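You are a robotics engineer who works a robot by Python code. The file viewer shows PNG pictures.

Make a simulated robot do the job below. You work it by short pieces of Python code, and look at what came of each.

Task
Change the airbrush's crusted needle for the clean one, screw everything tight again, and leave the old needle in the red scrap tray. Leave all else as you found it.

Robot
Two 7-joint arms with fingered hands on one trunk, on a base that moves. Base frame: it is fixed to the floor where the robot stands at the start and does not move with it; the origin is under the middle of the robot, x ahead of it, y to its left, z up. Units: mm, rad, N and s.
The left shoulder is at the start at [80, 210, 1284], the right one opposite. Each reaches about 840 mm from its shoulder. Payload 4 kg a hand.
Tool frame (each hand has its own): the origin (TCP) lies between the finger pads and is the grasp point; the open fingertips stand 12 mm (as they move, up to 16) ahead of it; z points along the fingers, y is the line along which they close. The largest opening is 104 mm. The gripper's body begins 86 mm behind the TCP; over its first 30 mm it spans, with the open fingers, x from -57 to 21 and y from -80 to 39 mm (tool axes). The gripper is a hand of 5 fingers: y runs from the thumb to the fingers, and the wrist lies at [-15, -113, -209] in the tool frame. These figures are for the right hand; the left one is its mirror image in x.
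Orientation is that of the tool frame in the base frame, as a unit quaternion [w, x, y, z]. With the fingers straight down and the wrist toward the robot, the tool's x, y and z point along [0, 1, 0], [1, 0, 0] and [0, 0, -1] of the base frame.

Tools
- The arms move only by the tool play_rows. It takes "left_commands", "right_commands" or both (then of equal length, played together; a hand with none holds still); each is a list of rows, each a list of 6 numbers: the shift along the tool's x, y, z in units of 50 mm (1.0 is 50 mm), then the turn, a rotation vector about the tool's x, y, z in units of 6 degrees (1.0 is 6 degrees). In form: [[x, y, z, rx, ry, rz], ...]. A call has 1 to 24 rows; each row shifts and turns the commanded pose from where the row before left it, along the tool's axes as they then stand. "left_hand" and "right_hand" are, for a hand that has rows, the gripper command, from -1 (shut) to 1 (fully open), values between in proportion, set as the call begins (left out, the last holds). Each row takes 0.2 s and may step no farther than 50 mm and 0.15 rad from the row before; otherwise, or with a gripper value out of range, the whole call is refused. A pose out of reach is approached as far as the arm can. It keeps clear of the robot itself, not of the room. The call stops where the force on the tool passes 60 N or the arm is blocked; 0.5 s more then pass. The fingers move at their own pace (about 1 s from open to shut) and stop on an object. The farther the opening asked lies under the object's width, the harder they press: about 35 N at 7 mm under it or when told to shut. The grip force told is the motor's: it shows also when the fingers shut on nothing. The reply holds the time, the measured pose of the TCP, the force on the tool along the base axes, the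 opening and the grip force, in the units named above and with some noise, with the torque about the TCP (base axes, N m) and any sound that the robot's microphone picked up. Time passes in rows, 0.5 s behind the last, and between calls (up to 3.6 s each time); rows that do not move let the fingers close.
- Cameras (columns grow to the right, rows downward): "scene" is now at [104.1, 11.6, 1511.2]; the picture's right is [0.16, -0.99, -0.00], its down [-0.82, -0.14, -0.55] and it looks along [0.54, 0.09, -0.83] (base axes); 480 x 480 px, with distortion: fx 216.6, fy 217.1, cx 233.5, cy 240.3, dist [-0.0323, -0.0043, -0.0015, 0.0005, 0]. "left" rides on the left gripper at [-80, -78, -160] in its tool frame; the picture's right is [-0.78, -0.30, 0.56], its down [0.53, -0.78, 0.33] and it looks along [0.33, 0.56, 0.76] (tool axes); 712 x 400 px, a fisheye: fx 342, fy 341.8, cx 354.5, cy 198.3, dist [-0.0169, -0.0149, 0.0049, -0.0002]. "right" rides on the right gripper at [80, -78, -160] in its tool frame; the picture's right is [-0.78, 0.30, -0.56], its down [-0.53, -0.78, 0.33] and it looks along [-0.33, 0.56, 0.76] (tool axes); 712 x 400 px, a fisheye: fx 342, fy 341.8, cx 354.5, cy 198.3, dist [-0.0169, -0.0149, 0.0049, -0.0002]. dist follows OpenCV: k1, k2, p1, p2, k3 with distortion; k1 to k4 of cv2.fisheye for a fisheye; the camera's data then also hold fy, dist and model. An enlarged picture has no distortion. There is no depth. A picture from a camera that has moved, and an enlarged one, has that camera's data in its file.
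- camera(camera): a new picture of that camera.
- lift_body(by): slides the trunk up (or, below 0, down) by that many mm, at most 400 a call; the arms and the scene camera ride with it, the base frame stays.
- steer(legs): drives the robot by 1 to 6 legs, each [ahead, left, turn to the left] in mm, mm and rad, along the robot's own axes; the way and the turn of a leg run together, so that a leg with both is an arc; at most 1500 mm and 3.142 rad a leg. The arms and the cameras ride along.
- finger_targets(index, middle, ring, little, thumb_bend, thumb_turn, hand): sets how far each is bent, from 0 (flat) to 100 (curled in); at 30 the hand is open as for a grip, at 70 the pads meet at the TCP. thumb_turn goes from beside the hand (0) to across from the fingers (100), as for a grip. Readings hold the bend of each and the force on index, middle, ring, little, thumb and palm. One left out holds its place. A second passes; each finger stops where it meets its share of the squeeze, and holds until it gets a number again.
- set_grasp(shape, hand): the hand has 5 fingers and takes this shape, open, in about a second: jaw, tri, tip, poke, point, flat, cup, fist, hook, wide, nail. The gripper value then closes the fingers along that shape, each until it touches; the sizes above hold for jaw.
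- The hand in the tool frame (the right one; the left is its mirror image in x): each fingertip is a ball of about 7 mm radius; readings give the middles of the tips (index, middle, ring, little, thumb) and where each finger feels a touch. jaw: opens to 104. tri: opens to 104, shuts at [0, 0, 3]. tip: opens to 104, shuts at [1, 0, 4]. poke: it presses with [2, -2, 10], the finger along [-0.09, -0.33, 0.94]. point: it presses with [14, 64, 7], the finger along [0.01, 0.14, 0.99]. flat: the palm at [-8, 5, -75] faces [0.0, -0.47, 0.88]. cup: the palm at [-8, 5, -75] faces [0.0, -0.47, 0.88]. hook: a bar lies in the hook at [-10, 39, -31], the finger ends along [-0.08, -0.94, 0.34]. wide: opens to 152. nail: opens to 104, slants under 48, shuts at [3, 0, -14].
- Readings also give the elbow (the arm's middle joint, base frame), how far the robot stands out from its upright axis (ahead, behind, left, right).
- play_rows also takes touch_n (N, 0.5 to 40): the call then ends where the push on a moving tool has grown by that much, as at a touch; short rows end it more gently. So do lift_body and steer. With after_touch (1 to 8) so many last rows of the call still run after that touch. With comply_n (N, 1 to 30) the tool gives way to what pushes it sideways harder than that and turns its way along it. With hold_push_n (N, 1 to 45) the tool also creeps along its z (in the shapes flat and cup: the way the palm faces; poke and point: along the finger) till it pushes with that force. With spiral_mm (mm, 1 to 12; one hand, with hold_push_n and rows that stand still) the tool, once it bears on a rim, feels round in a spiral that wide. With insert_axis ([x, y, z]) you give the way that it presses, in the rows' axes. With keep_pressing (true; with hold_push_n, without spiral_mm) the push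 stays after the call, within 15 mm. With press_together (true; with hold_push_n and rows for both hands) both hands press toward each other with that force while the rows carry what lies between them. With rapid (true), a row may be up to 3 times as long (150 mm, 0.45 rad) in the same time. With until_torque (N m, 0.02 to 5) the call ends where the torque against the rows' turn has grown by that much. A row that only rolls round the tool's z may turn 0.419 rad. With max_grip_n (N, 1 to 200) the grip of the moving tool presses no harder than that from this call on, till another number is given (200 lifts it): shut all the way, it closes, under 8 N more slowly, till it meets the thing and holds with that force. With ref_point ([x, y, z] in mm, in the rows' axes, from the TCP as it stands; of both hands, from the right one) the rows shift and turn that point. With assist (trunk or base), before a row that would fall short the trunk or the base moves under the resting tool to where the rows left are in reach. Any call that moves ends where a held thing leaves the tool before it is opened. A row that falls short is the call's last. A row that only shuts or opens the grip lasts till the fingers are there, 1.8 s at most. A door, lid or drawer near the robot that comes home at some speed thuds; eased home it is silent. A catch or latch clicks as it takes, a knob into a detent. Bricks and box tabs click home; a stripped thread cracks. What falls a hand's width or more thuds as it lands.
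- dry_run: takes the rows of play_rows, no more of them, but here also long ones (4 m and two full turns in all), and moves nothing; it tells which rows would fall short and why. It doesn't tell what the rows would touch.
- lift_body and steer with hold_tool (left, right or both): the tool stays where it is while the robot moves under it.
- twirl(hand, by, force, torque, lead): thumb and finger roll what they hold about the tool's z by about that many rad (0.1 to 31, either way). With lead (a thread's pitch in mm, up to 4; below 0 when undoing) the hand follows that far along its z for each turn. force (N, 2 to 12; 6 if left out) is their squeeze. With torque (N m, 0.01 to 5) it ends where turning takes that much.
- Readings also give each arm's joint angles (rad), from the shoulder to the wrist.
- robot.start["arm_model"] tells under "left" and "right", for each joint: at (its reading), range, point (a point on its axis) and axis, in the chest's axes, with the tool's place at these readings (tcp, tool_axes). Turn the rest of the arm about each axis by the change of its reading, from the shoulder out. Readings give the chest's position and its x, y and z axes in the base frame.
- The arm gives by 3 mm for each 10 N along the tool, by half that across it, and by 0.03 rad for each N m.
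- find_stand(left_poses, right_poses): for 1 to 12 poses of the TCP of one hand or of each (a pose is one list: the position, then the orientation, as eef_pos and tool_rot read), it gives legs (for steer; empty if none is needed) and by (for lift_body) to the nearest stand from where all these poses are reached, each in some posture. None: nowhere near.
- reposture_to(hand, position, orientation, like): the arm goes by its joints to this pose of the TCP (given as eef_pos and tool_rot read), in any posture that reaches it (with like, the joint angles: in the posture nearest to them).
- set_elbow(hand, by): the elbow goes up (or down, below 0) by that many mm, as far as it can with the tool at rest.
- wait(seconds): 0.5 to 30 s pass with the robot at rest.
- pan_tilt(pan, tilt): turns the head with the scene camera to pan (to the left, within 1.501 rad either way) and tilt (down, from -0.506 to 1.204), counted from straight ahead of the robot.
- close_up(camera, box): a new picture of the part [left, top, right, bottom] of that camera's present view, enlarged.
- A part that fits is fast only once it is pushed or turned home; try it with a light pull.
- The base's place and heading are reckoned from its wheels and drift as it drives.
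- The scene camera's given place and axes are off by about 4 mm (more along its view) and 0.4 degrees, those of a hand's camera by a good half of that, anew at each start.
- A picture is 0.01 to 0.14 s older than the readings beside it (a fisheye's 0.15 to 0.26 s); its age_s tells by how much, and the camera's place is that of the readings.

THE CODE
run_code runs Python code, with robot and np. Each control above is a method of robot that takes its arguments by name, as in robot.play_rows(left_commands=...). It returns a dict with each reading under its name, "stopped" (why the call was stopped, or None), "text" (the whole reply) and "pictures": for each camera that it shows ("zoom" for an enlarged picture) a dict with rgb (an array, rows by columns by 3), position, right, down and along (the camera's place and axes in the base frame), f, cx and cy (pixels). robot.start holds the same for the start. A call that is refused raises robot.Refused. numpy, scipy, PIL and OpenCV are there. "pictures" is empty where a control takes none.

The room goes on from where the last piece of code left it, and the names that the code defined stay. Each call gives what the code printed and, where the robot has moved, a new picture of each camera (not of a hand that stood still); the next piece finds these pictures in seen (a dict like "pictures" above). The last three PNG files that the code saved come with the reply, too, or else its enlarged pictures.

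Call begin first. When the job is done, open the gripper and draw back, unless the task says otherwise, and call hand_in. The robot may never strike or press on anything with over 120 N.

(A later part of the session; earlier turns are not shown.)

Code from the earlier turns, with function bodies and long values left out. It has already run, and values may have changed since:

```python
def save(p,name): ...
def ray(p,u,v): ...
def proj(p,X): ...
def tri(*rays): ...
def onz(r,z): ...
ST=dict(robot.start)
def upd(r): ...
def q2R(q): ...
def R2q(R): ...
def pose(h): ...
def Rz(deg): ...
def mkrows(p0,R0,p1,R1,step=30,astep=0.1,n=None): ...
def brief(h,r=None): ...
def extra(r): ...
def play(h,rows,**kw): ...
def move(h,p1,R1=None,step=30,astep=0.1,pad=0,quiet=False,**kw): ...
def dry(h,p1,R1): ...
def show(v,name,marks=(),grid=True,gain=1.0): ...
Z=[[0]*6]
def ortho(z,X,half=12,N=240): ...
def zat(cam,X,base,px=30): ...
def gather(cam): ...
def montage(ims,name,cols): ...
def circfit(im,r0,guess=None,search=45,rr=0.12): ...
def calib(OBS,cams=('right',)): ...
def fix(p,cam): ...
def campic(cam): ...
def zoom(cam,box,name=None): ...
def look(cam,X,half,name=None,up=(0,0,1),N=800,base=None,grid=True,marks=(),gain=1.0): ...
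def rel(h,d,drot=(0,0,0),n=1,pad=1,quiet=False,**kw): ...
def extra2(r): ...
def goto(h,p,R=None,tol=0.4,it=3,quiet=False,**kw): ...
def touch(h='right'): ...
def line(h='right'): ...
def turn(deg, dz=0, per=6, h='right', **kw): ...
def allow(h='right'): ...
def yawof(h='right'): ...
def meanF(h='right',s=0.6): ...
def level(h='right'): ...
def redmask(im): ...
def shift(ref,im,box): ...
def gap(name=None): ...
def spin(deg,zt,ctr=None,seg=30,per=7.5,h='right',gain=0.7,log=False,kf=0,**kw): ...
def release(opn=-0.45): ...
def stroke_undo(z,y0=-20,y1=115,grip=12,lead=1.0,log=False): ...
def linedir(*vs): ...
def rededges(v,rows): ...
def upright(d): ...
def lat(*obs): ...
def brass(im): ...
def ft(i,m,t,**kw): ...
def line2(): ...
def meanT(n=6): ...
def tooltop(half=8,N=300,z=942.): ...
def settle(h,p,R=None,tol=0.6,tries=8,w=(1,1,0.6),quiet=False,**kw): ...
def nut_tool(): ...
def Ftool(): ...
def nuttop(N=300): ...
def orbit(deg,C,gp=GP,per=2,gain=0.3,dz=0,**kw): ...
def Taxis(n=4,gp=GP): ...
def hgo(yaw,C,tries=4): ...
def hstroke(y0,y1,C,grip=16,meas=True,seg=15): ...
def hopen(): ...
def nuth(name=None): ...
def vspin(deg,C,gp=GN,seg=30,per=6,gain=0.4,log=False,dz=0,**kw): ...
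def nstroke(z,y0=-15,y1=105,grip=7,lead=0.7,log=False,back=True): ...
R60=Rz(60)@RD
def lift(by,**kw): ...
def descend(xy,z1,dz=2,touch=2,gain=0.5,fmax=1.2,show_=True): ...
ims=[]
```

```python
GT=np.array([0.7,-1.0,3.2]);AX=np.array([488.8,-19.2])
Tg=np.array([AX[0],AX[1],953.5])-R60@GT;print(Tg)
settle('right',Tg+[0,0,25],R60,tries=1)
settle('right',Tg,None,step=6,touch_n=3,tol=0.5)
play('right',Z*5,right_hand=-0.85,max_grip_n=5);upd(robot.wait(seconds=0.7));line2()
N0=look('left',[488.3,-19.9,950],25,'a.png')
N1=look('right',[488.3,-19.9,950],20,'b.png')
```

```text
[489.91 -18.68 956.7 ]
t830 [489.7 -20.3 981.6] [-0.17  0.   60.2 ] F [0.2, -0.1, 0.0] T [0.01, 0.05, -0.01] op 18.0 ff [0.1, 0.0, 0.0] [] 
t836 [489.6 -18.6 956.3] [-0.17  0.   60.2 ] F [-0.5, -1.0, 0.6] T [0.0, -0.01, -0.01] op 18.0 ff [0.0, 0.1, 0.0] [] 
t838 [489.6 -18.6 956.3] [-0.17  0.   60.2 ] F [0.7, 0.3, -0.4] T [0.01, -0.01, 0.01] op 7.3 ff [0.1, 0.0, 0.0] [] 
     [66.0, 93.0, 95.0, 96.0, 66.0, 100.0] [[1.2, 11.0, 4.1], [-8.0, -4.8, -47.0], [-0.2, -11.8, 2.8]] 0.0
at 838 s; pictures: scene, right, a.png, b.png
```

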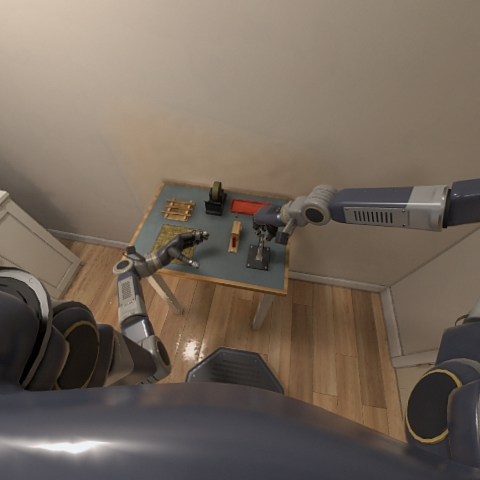

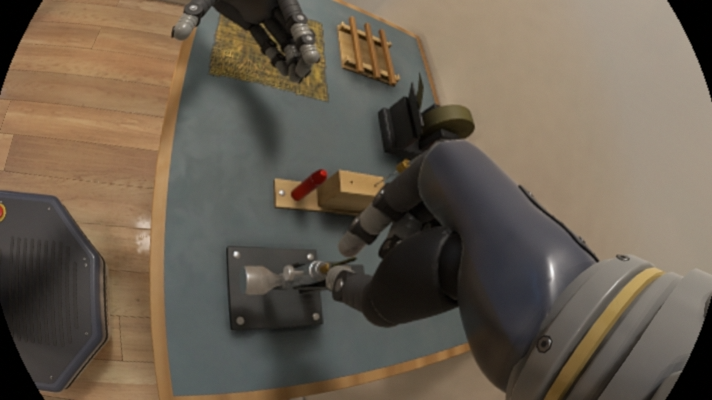

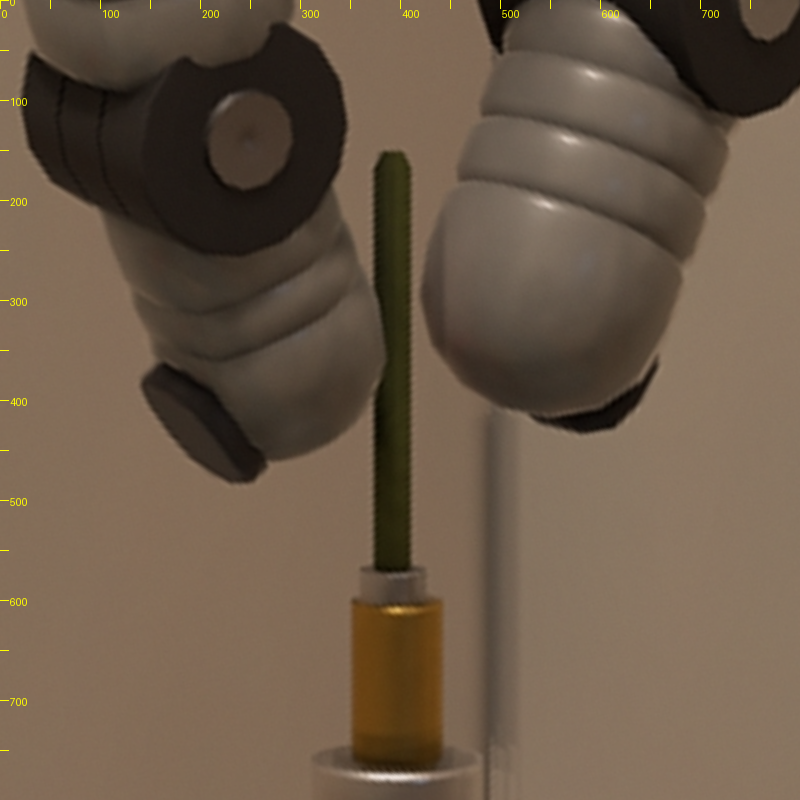

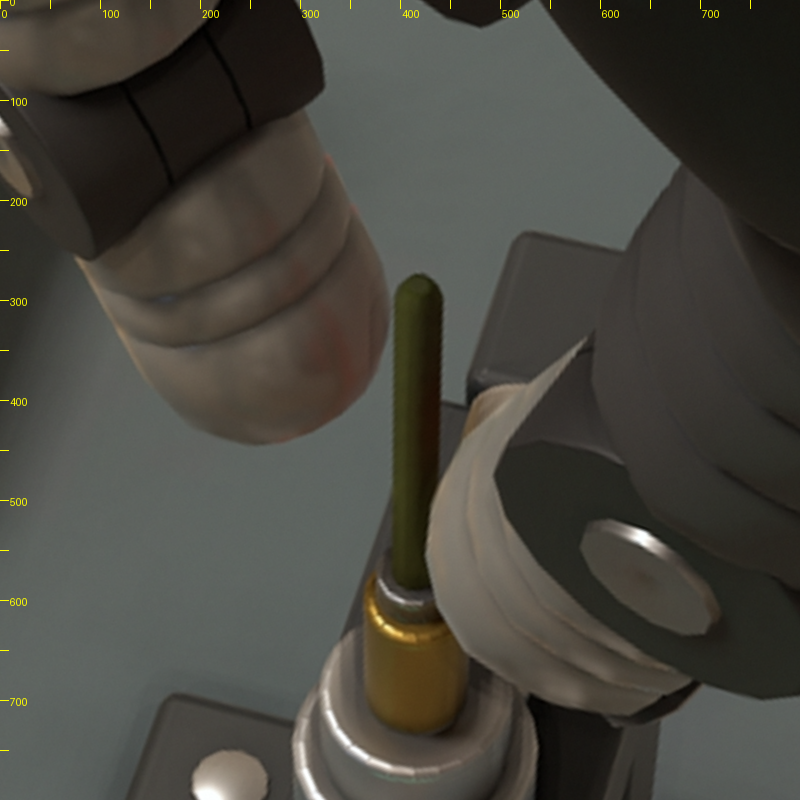

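```python
x=lat((N0,-11),(N1,9.5));Tg=pose('right')[0]+[x[0],x[1],0]
settle('right',Tg,None,tol=0.45,w=(1,1,0.3))
play('right',Z*8,right_hand=-1,max_grip_n=5);line2();print(meanF());line2()
N1=look('right',[488.3,-19.9,950],20,'b.png')
rel('right',[0,0,10],n=5,touch_n=4);print(meanF());line2()
N0=look('left',[488.3,-19.9,950],25,'a.png')
N2=look('right',[488.3,-19.9,950],20,'c.png')
```

```text
lat [ 0.83 -0.28] res [-0. -0.]
t842 [490.4 -19.  956.3] [-0.17  0.   60.2 ] F [-0.6, 0.3, -0.1] T [-0.01, 0.01, 0.01] op 7.3 ff [0.0, 0.0, 0.0] [] 
t845 [486.5 -17.6 957. ] [ 0.    0.17 60.34] F [-5.7, 1.1, 0.2] T [0.0, 0.02, 0.02] op 0.0 ff [9.4, 0.0, 0.0] [' [[-1.4, -1.0, 3.4], -, -, -, -]'] 
     [71.0, 100.0, 100.0, 100.0, 70.0, 100.0] [[2.6, 0.9, 3.5], [-7.5, -2.6, -56.8], [0.2, -5.6, 4.2]] 5.1
[-5.9   1.53  0.86]
t845 [486.5 -17.6 956.9] [ 0.    0.17 60.34] F [-7.2, 0.9, 0.5] T [0.0, 0.04, 0.02] op 0.0 ff [9.5, 0.0, 0.0] [' [[-1.0, 0.1, 3.3], -, -, -, -]'] 
     [71.0, 100.0, 100.0, 100.0, 70.0, 100.0] [[2.6, 0.9, 3.5], [-7.5, -2.6, -56.8], [0.2, -5.6, 4.2]] 5.0
right t 846.6 pos [486.2 -17.9 964.1] rotv-from-down(deg) [-0.08  0.25 60.34] F [-4.4, 1.8, -1.8] T [0.04, 0.01, 0.02] open 0.0 grip 4.8 ff [0.0, 0.1, 0.1, 0.0, 0.1, 0.0] stopped None
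[-5.06  1.86 -1.46]
t847 [486.2 -17.9 964.1] [-0.08  0.25 60.34] F [-5.6, 0.7, -1.0] T [0.01, 0.03, -0.02] op 0.0 ff [0.0, 0.0, 0.0] [] 
     [71.0, 100.0, 100.0, 100.0, 70.0, 100.0] [[2.6, 0.9, 3.5], [-7.5, -2.6, -56.8], [0.2, -5.6, 4.2]] 5.5
at 847 s; pictures: scene, right, b.png, a.png, c.png
```

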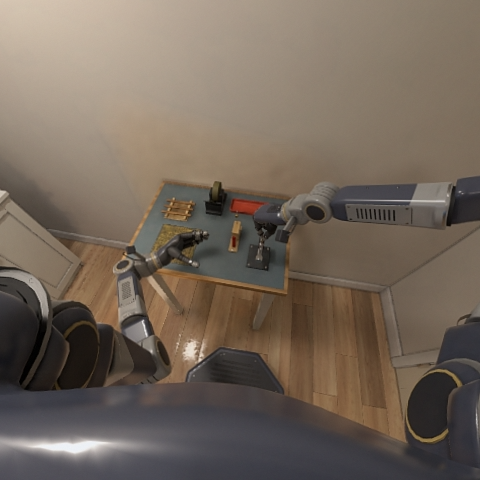

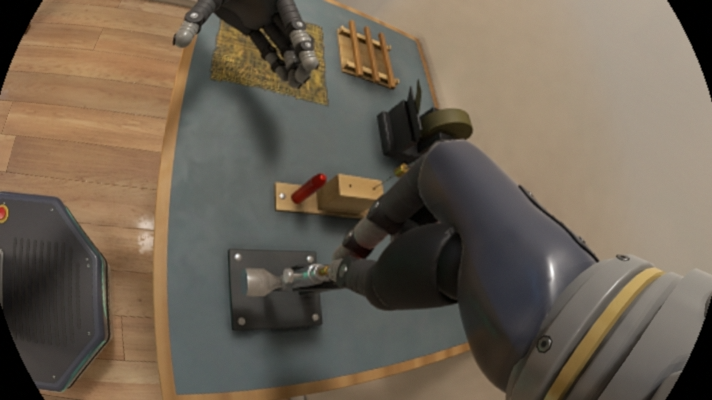

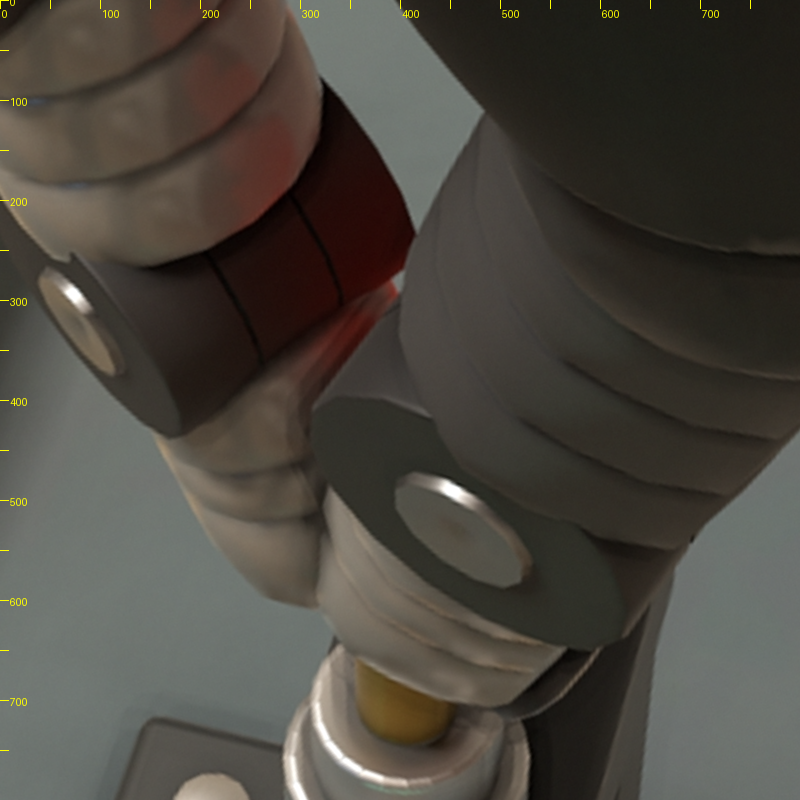

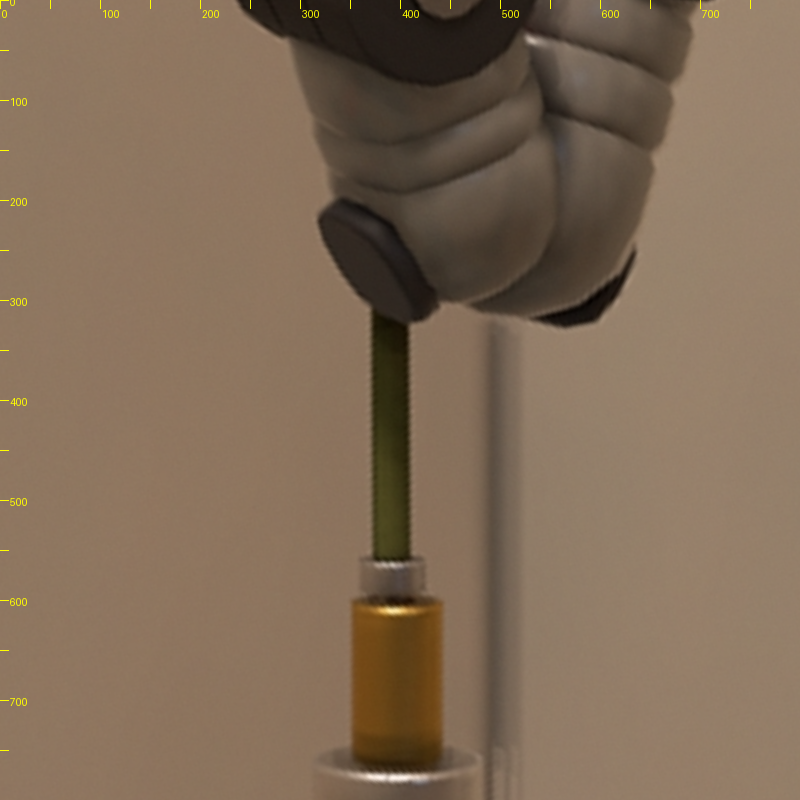

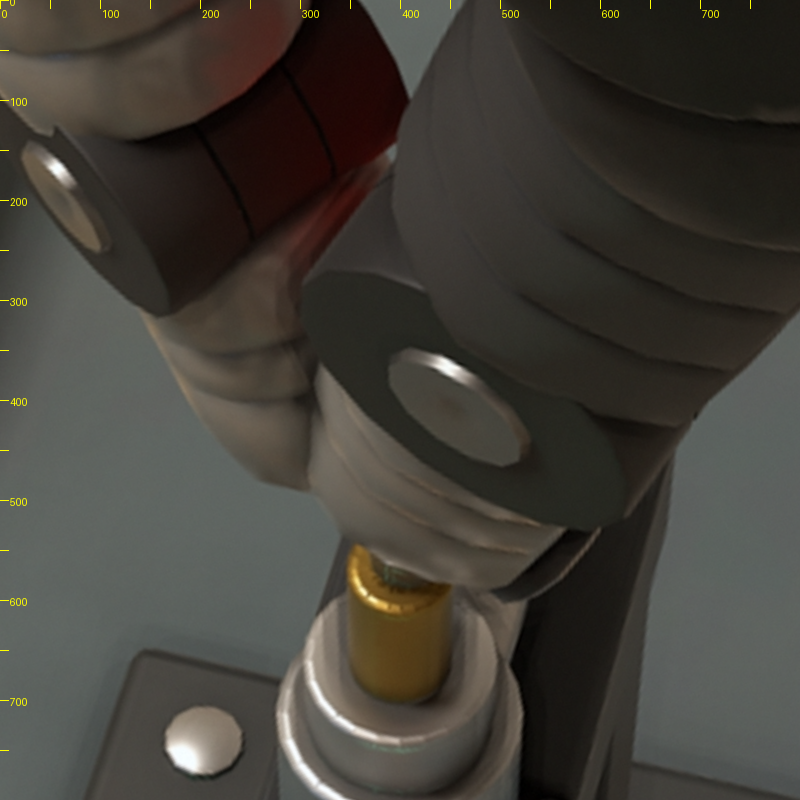

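```python
play('right',Z*4,right_hand=-0.6);line2()
rel('right',[0,0,30],n=4)
for g in (-0.88,-0.9,-0.92,-0.93,-0.94,-0.95,-0.96,-0.97):
    play('right',Z*2,right_hand=-0.75)
    play('right',Z*6,right_hand=g,max_grip_n=6);upd(robot.wait(seconds=0.7))
    t=ST['right_fingertips'];print(g,round((g+1)*52,1),ST['right_opening'],ST['right_grasp_force'],t[0],t[4],round(t[0][1]-t[4][1],1))
play('right',Z*3,right_hand=-0.7)
N0=look('left',[488.3,-19.9,950],25,'a.png')
```

```text
t850 [486.3 -18.4 963.2] [-0.08  0.25 60.34] F [-0.3, 0.6, 0.0] T [-0.04, -0.01, 0.01] op 21.2 ff [0.1, 0.1, 0.0] [] 
     [61.0, 93.0, 95.0, 96.0, 62.0, 100.0] [[0.6, 17.1, 3.8], [-9.0, -4.8, -46.8], [0.1, -18.9, 2.9]] 0.0
right t 851.0 pos [489.6 -17.9 997.4] rotv-from-down(deg) [-0.08  0.25 60.34] F [0.5, 0.1, 0.1] T [-0.01, 0.01, 0.0] open 21.2 grip 0.1 ff [0.0, 0.1, 0.1, 0.0, 0.1, 0.1] stopped None
-0.88 6.2 6.3 0.1 [1.4, 9.7, 3.8] [-0.6, -11.2, 3.2] 20.9
-0.9 5.2 6.5 0.0 [1.0, 9.9, 4.2] [0.2, -9.6, 3.5] 19.5
-0.92 4.2 4.4 0.0 [1.2, 9.4, 3.9] [-0.5, -10.6, 3.0] 20.0
-0.93 3.6 3.3 0.0 [0.6, 9.1, 5.6] [0.2, -10.0, 3.0] 19.1
-0.94 3.1 2.6 0.1 [0.9, 8.5, 3.2] [-0.4, -9.9, 2.9] 18.4
-0.95 2.6 4.4 0.1 [1.0, 9.4, 4.4] [-0.5, -9.7, 2.8] 19.1
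-0.96 2.1 2.8 0.1 [0.7, 8.0, 4.5] [0.1, -8.9, 3.0] 16.9
-0.97 1.6 0.0 5.7 [1.4, 5.9, 4.1] [0.4, -5.0, 3.2] 10.9
at 881 s; pictures: scene, right, a.png
```

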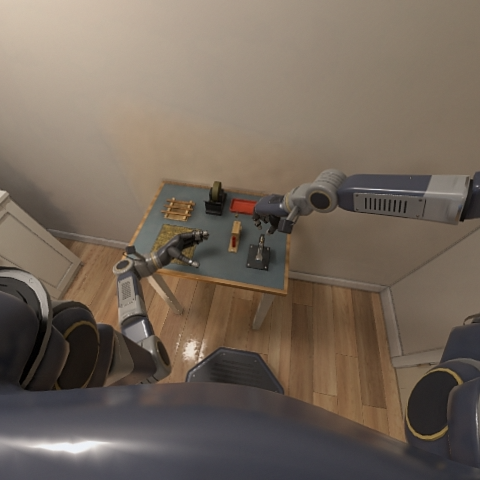

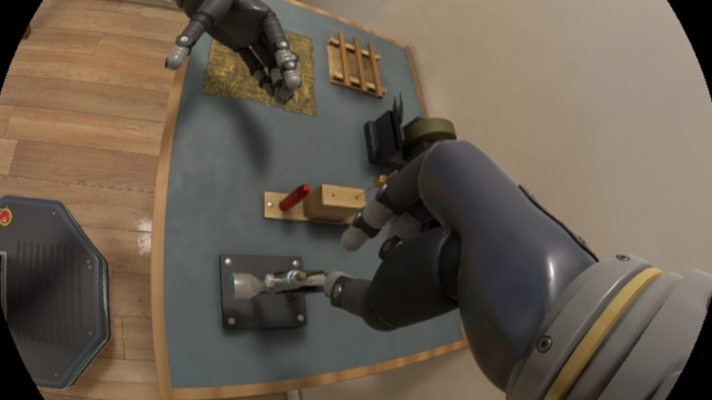

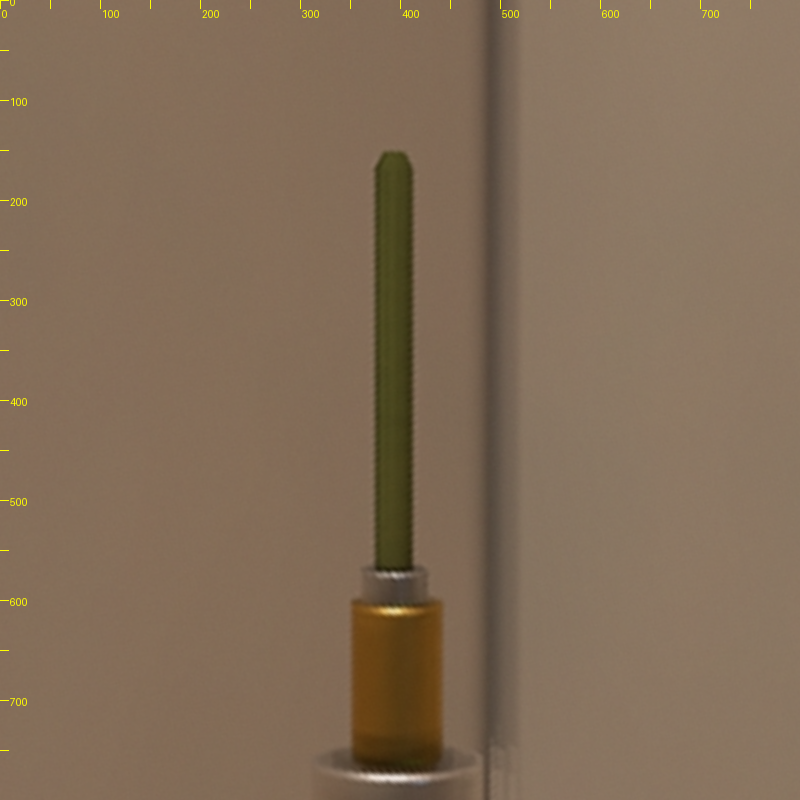

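```python
def tips():
    t=ST['right_fingertips'];return 'idx %s mid %s th %s d=%.1f bend %s grip %s ff %s'%(t[0],t[1],t[4],np.linalg.norm(np.array(t[0])-t[4]),ST['right_bend'],ST['right_grasp_force'],[ST['right_finger forces'][k] for k in(0,4)])
def ft2(**kw): return upd(robot.finger_targets(hand='right',**kw))
ft2(index=64,thumb_bend=64);print(tips())
for tt in (97,94,91):
    ft2(thumb_turn=tt);print(tt,tips())
ft2(thumb_turn=100);print(tips())
for b in (67,68,69,70,71):
    ft2(index=b,thumb_bend=b);print(b,tips())
ft2(index=64,thumb_bend=64);print(tips())
```

```text
idx [1.9, 14.9, 3.8] mid [-9.0, -4.7, -48.7] th [-0.2, -15.5, 3.4] d=30.5 bend [63.0, 93.0, 95.0, 96.0, 64.0, 100.0] grip 0.1 ff [0.1, 0.0]
97 idx [5.2, 15.3, 3.7] mid [-9.0, -4.7, -48.7] th [4.4, -16.3, 2.9] d=31.6 bend [64.0, 93.0, 95.0, 96.0, 63.0, 99.0] grip 0.0 ff [0.0, 0.0]
94 idx [6.2, 14.7, 4.1] mid [-9.0, -4.7, -48.7] th [8.1, -17.2, 2.6] d=32.0 bend [64.0, 93.0, 95.0, 96.0, 64.0, 97.0] grip 0.1 ff [0.0, 0.0]
91 idx [6.2, 14.7, 4.1] mid [-9.0, -4.7, -48.7] th [10.9, -16.5, 2.8] d=31.6 bend [64.0, 93.0, 95.0, 96.0, 64.0, 96.0] grip 0.1 ff [0.0, 0.1]
idx [6.2, 14.7, 4.1] mid [-9.0, -4.7, -48.7] th [-0.3, -15.9, 3.4] d=31.3 bend [64.0, 93.0, 95.0, 96.0, 64.0, 100.0] grip 0.0 ff [0.1, 0.0]
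67 idx [6.0, 10.9, 3.8] mid [-9.0, -4.7, -48.7] th [-0.3, -12.1, 2.8] d=23.9 bend [67.0, 93.0, 95.0, 96.0, 67.0, 100.0] grip 0.0 ff [0.0, 0.0]
68 idx [5.9, 10.3, 4.5] mid [-9.0, -4.7, -48.7] th [0.1, -11.0, 2.7] d=22.1 bend [68.0, 93.0, 95.0, 96.0, 68.0, 100.0] grip 0.1 ff [0.0, 0.1]
69 idx [5.6, 7.6, 4.6] mid [-9.0, -4.7, -48.7] th [-0.4, -9.8, 2.3] d=18.5 bend [69.0, 93.0, 95.0, 96.0, 69.0, 100.0] grip 0.3 ff [0.0, 0.0]
70 idx [5.8, 6.8, 4.0] mid [-9.0, -4.7, -48.7] th [-0.6, -8.0, 3.0] d=16.2 bend [69.0, 93.0, 95.0, 96.0, 70.0, 100.0] grip 0.1 ff [0.0, 0.0]
71 idx [6.0, 5.1, 3.1] mid [-9.0, -4.7, -48.7] th [-0.2, -7.2, 3.1] d=13.8 bend [71.0, 93.0, 95.0, 96.0, 71.0, 100.0] grip 0.0 ff [0.0, 0.0]
idx [5.7, 11.6, 4.4] mid [-9.0, -4.7, -48.7] th [-0.2, -16.6, 3.8] d=28.8 bend [66.0, 93.0, 95.0, 96.0, 66.0, 100.0] grip 0.1 ff [0.0, 0.0]
at 892 s; pictures: scene
```

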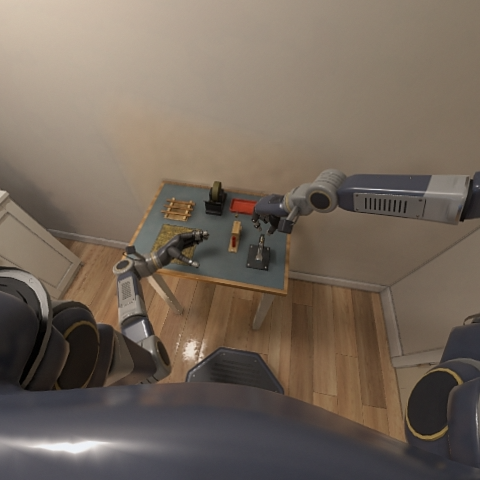

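```python
play('right',Z*1,max_grip_n=14);print(tips())
ft2(index=66,thumb_bend=66,thumb_turn=95.8);print(tips())
for b in (69,70.5,71.5,72.5,74):
    ft2(index=b,thumb_bend=b);print(b,tips())
upd(robot.wait(seconds=1));print(tips())
N1=look('right',pose('right')[0],20,'b.png')
ft2(index=64,thumb_bend=64);print(tips())
ft2(index=66,thumb_bend=66);print(tips())
```

```text
idx [5.4, 14.0, 4.0] mid [-9.0, -4.7, -48.7] th [-0.2, -16.6, 3.8] d=31.1 bend [64.0, 93.0, 95.0, 96.0, 65.0, 100.0] grip 0.1 ff [0.0, 0.0]
idx [5.7, 12.2, 3.9] mid [-9.0, -4.7, -48.7] th [4.8, -15.2, 3.0] d=27.4 bend [66.0, 93.0, 95.0, 96.0, 66.0, 99.0] grip 0.1 ff [0.0, 0.1]
69 idx [6.3, 7.8, 4.2] mid [-9.0, -4.7, -48.7] th [4.5, -10.4, 2.7] d=18.4 bend [69.0, 93.0, 95.0, 96.0, 69.0, 99.0] grip 0.1 ff [0.0, 0.0]
70.5 idx [5.9, 7.0, 4.1] mid [-9.0, -4.7, -48.7] th [5.5, -8.7, 2.7] d=15.8 bend [70.0, 93.0, 95.0, 96.0, 70.0, 99.0] grip 0.1 ff [0.1, 0.0]
71.5 idx [5.6, 4.2, 3.1] mid [-9.0, -4.7, -48.7] th [6.1, -8.0, 2.9] d=12.2 bend [71.0, 93.0, 95.0, 96.0, 69.0, 99.0] grip 0.2 ff [0.1, 0.1]
72.5 idx [6.2, 5.3, 2.3] mid [-9.0, -4.7, -48.7] th [5.8, -6.8, 2.4] d=12.1 bend [71.0, 93.0, 95.0, 96.0, 69.0, 99.0] grip 0.0 ff [0.0, 0.0]
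74 idx [5.8, 4.3, 0.4] mid [-9.0, -4.7, -48.7] th [5.8, -6.8, 2.4] d=11.3 bend [72.0, 93.0, 95.0, 96.0, 72.0, 99.0] grip 0.1 ff [0.1, 0.0]
idx [5.8, 4.3, 0.4] mid [-9.0, -4.7, -48.7] th [5.8, -6.8, 2.4] d=11.3 bend [72.0, 93.0, 95.0, 96.0, 72.0, 99.0] grip 0.1 ff [0.0, 0.0]
idx [5.7, 14.9, 3.6] mid [-9.0, -4.7, -48.7] th [6.4, -16.1, 3.0] d=31.0 bend [64.0, 93.0, 95.0, 96.0, 64.0, 98.0] grip 0.1 ff [0.0, 0.0]
idx [6.1, 11.9, 4.7] mid [-9.0, -4.7, -48.7] th [5.9, -15.4, 3.5] d=27.3 bend [66.0, 93.0, 95.0, 96.0, 65.0, 98.0] grip 0.0 ff [0.0, 0.1]
at 901 s; pictures: scene, b.png
```

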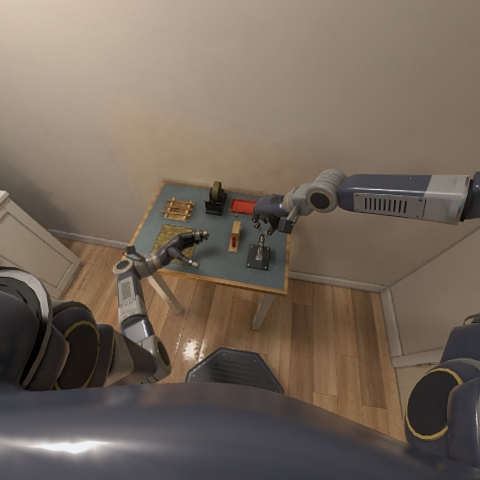

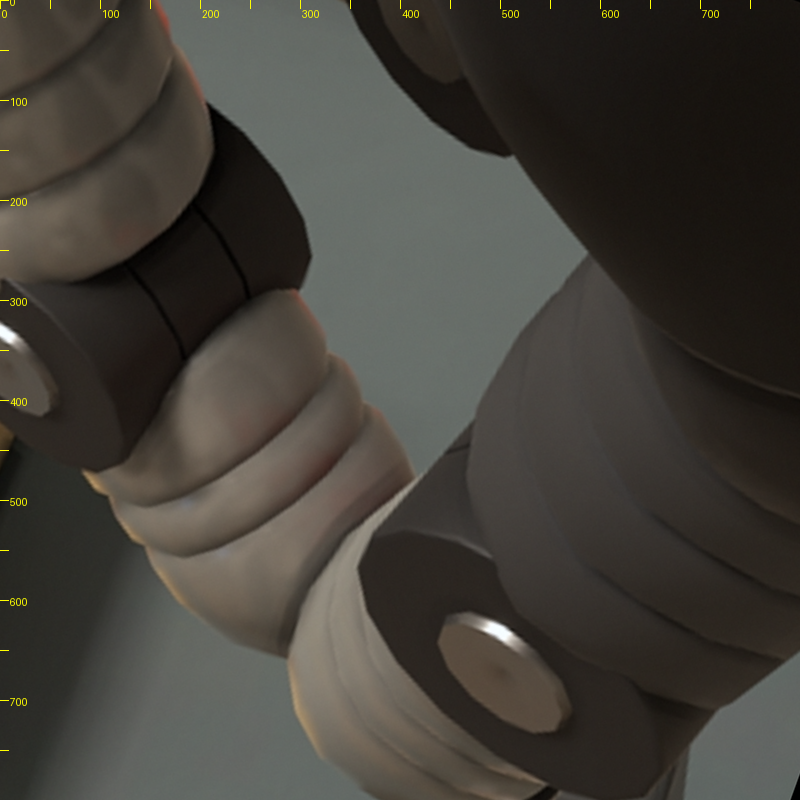

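```python
GT=np.array([5.9,-1.3,2.9]);AX=np.array([489.3,-19.4])
Tg=np.array([AX[0],AX[1],953.5])-R60@GT;print(Tg)
settle('right',Tg+[0,0,25],R60,tries=1)
settle('right',Tg,None,step=6,touch_n=3,tol=0.5)
ft2(index=68,thumb_bend=68);upd(robot.wait(seconds=0.7));print(tips(),pose('right')[0])
N0=look('left',[488.3,-19.9,950],25,'a.png')
N1=look('right',[488.3,-19.9,950],20,'b.png')
```

```text
[495.06 -21.22 956.4 ]
t902 [495.3 -20.6 981.9] [-0.42 -0.08 59.84] F [-0.1, 0.3, 0.4] T [0.0, -0.02, -0.01] op 11.7 ff [0.0, 0.0, 0.0] [] 
t908 [495.  -21.1 956.1] [-0.42 -0.08 59.84] F [-0.2, 0.1, 0.4] T [-0.01, -0.02, 0.01] op 11.7 ff [0.0, 0.0, 0.0] [] 
idx [5.9, 9.1, 4.1] mid [-9.0, -4.7, -48.7] th [4.7, -11.8, 2.7] d=21.0 bend [68.0, 93.0, 95.0, 96.0, 67.0, 99.0] grip 0.1 ff [0.1, 0.0] [495.  -21.2 956.1]
at 910 s; pictures: scene, right, a.png, b.png
```

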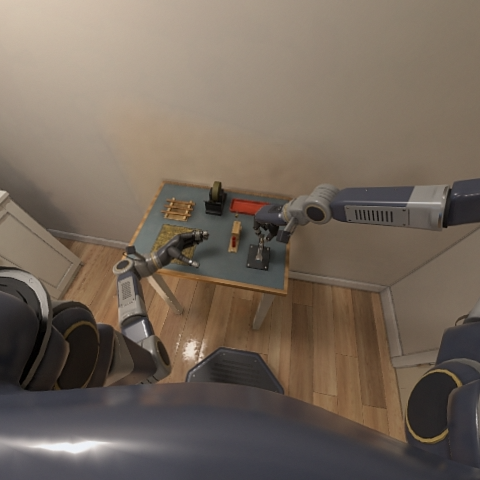

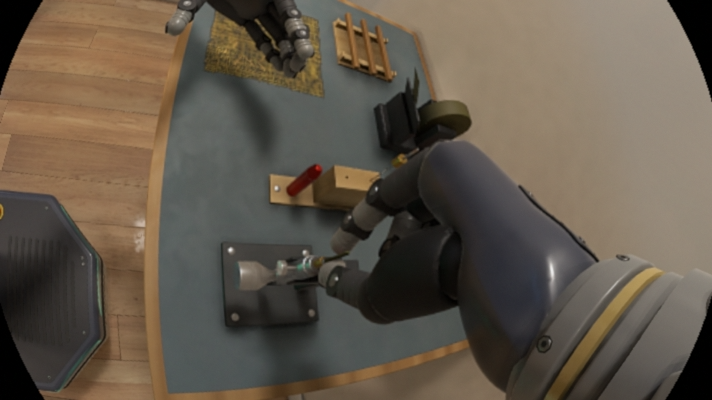

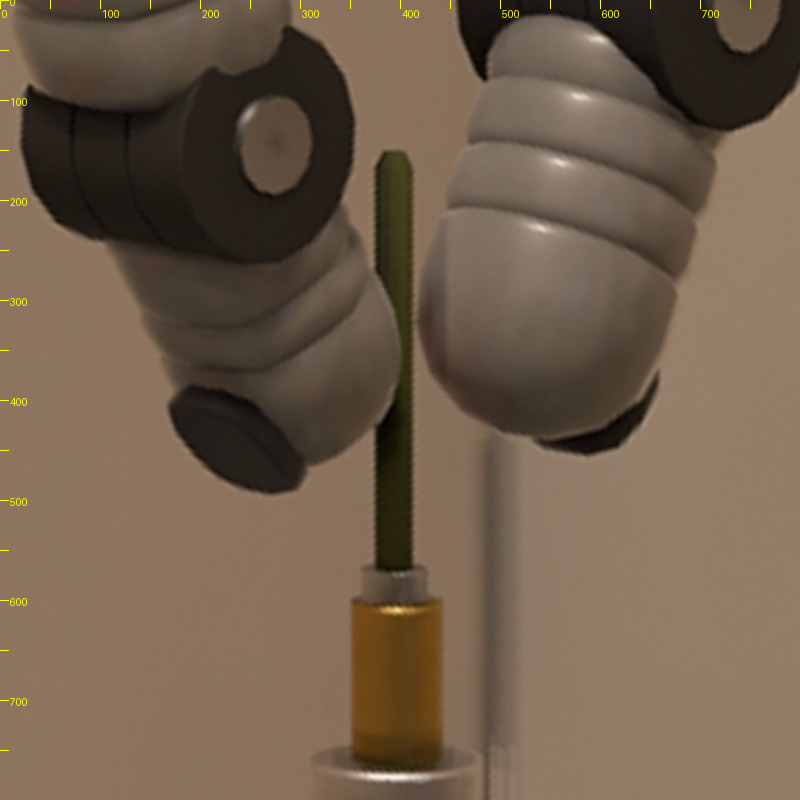

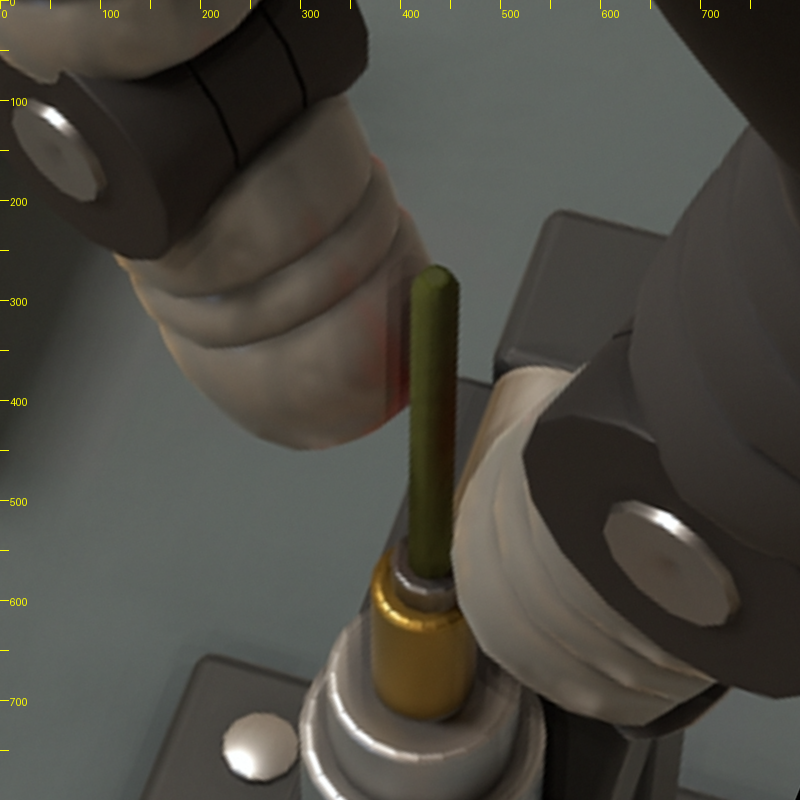

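```python
x=lat((N0,-17),(N1,-13));print(pose('right')[1].T@[x[0],x[1],0])
for a,b in ((69.5,70),(70.7,71.2),(72,72.5)):
    ft2(index=a,thumb_bend=b);print(a,b,tips());line()
print(meanF());print(tips());line()
N0=look('left',[488.3,-19.9,950],25,'a.png')
N1=look('right',[488.3,-19.9,950],20,'b.png')
```

```text
lat [0.8  0.91] res [0. 0.]
[-0.23  1.19 -0.  ]
69.5 70 idx [6.2, 7.9, 3.6] mid [-9.0, -4.7, -48.7] th [4.3, -10.1, 2.8] d=18.1 bend [69.0, 93.0, 95.0, 96.0, 69.0, 99.0] grip 0.0 ff [0.0, 0.0]
t910 [495.  -21.2 956.1] [-0.42 -0.08 59.84] F [-0.7, 0.8, -0.5] T [-0.01, -0.03, -0.01] op 2.2 ff [0.0, 0.0, 0.0] [] 
70.7 71.2 idx [5.1, 7.8, 4.7] mid [-9.0, -4.7, -48.7] th [5.8, -6.5, 1.6] d=14.6 bend [68.0, 93.0, 95.0, 96.0, 72.0, 99.0] grip 2.1 ff [2.0, 1.8]
t912 [495.  -21.2 956.1] [-0.42 -0.08 59.84] F [0.0, -0.1, 0.6] T [0.02, 0.01, 0.0] op 0.1 ff [2.0, 0.0, 1.8] [' [[5.8, 2.9, 5.1], -, -, -, [6.6, 0.1, 2.1]]'] 
72 72.5 idx [5.0, 6.1, 3.7] mid [-9.0, -4.7, -48.7] th [6.0, -5.6, 2.3] d=11.8 bend [70.0, 93.0, 95.0, 96.0, 71.0, 99.0] grip 5.8 ff [5.4, 6.1]
t913 [493.4 -21.8 955.3] [-0.42 -0.08 59.84] F [0.0, -0.8, 0.3] T [-0.03, 0.03, 0.03] op 0.1 ff [5.4, 0.0, 6.1] [' [[6.0, 2.0, 3.8], -, -, -, [5.9, 0.2, 2.2]]'] 
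[-0.42 -0.57  0.23]
idx [5.0, 6.1, 3.7] mid [-9.0, -4.7, -48.7] th [5.8, -5.4, 2.2] d=11.6 bend [70.0, 93.0, 95.0, 96.0, 71.0, 99.0] grip 5.9 ff [5.5, 6.2]
t913 [493.4 -21.9 955.3] [-0.42 -0.08 59.84] F [0.0, -0.5, 0.8] T [0.01, 0.03, -0.01] op 0.1 ff [5.5, 0.1, 6.2] [' [[5.8, 2.1, 4.5], -, -, -, [6.0, -0.2, 2.4]]']
at 913 s; pictures: scene, right, a.png, b.png
```

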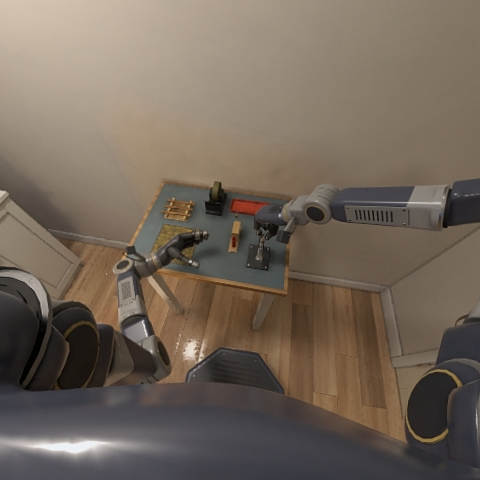

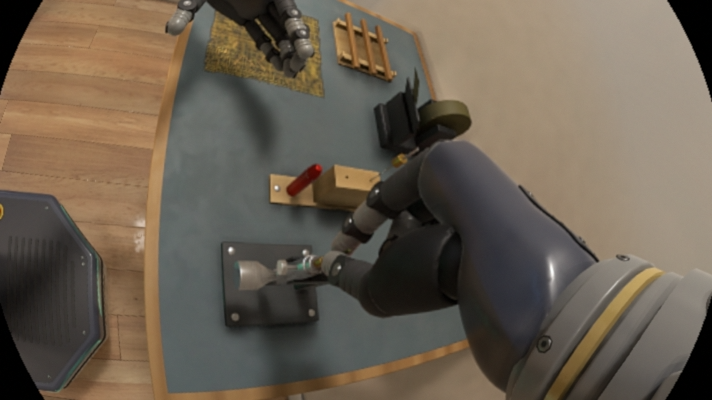

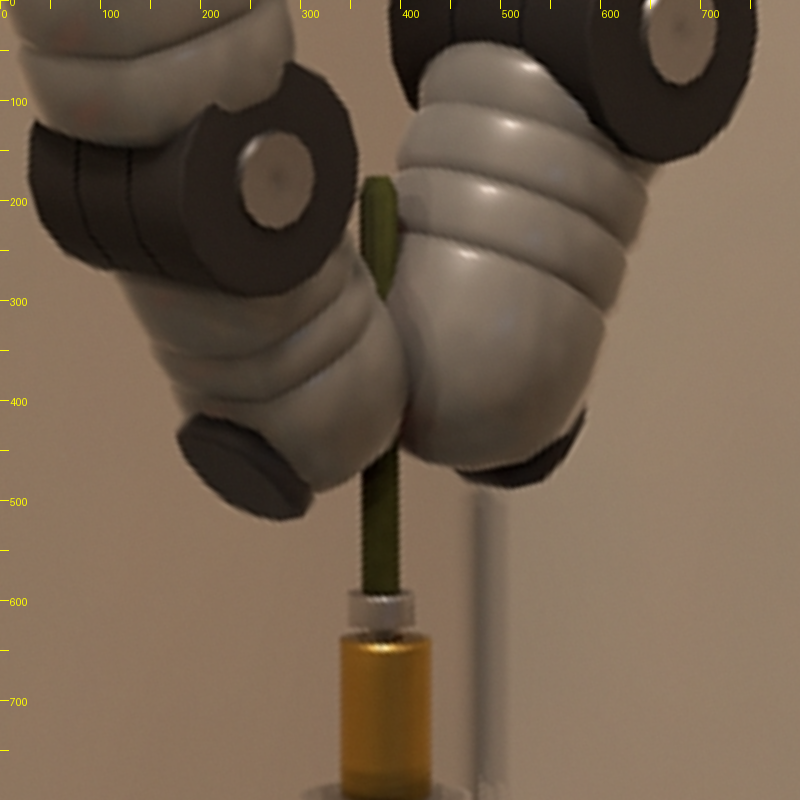

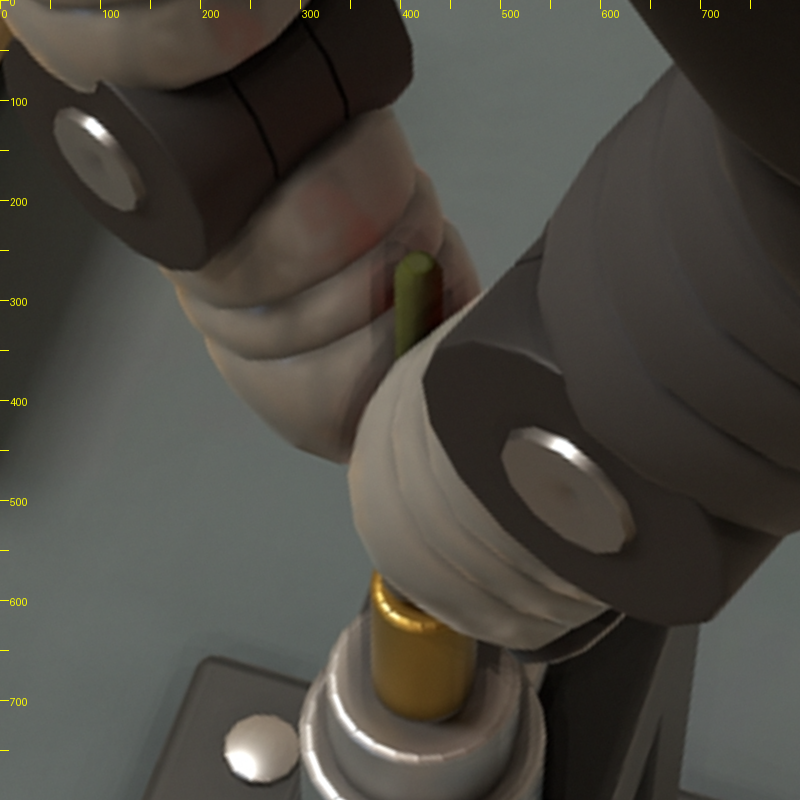

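```python
P_OLD=pose('right')
rel('right',[0,0,30],n=12,touch_n=4);print(meanF());print(tips())
N0=look('left',[488.3,-19.9,965],45,'a.png')
if not ST['stopped'] and ST['right_finger forces'][0]>2:
    rel('right',[0,0,35],n=12,touch_n=4);print(meanF());print(tips())
N2=look('left',[488.3,-19.9,980],60,'c.png')
N1=look('right',[488.3,-19.9,970],35,'b.png')
```

```text
right t 916.1 pos [493.9 -23.4 986.5] rotv-from-down(deg) [-0.42 -0.08 59.84] F [1.2, -1.1, 0.1] T [-0.01, -0.02, -0.01] open 0.1 grip 5.5 ff [4.7, 0.0, 0.0, 0.0, 5.2, 0.0] stopped None
  | right_touch: [[8.3, 2.7, 4.0], -, -, -, [7.4, 1.2, 1.8]]
[ 1.01 -1.29 -0.29]
idx [4.3, 7.0, 3.2] mid [-9.0, -4.7, -48.7] th [7.2, -5.4, 1.8] d=12.8 bend [70.0, 93.0, 95.0, 96.0, 71.0, 99.0] grip 5.3 ff [4.6, 5.1]
right t 917.7 pos [498.9 -21.5 989.7] rotv-from-down(deg) [-0.42 -0.08 59.73] F [3.9, 0.1, 0.8] T [0.01, -0.01, 0.0] open 0.1 grip 2.3 ff [4.0, 0.1, 0.1, 0.1, 1.1, 0.1] stopped stopped in row 3 (right hand): the held thing left the tool; the commanded pose is now the measured one
  | right_touch: [[9.9, 0.8, 2.4], -, -, -, [10.8, -1.2, 2.4]]
  | stopped in row 3 (right hand): the held thing left the tool; the commanded pose is now the measured one
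[ 4.31 -0.29  0.03]
idx [4.2, 2.0, 0.7] mid [-9.0, -4.7, -48.7] th [5.8, -7.0, 1.9] d=9.2 bend [72.0, 93.0, 95.0, 96.0, 69.0, 99.0] grip 3.1 ff [5.5, 0.1]
at 918 s; pictures: scene, right, a.png, c.png, b.png
```

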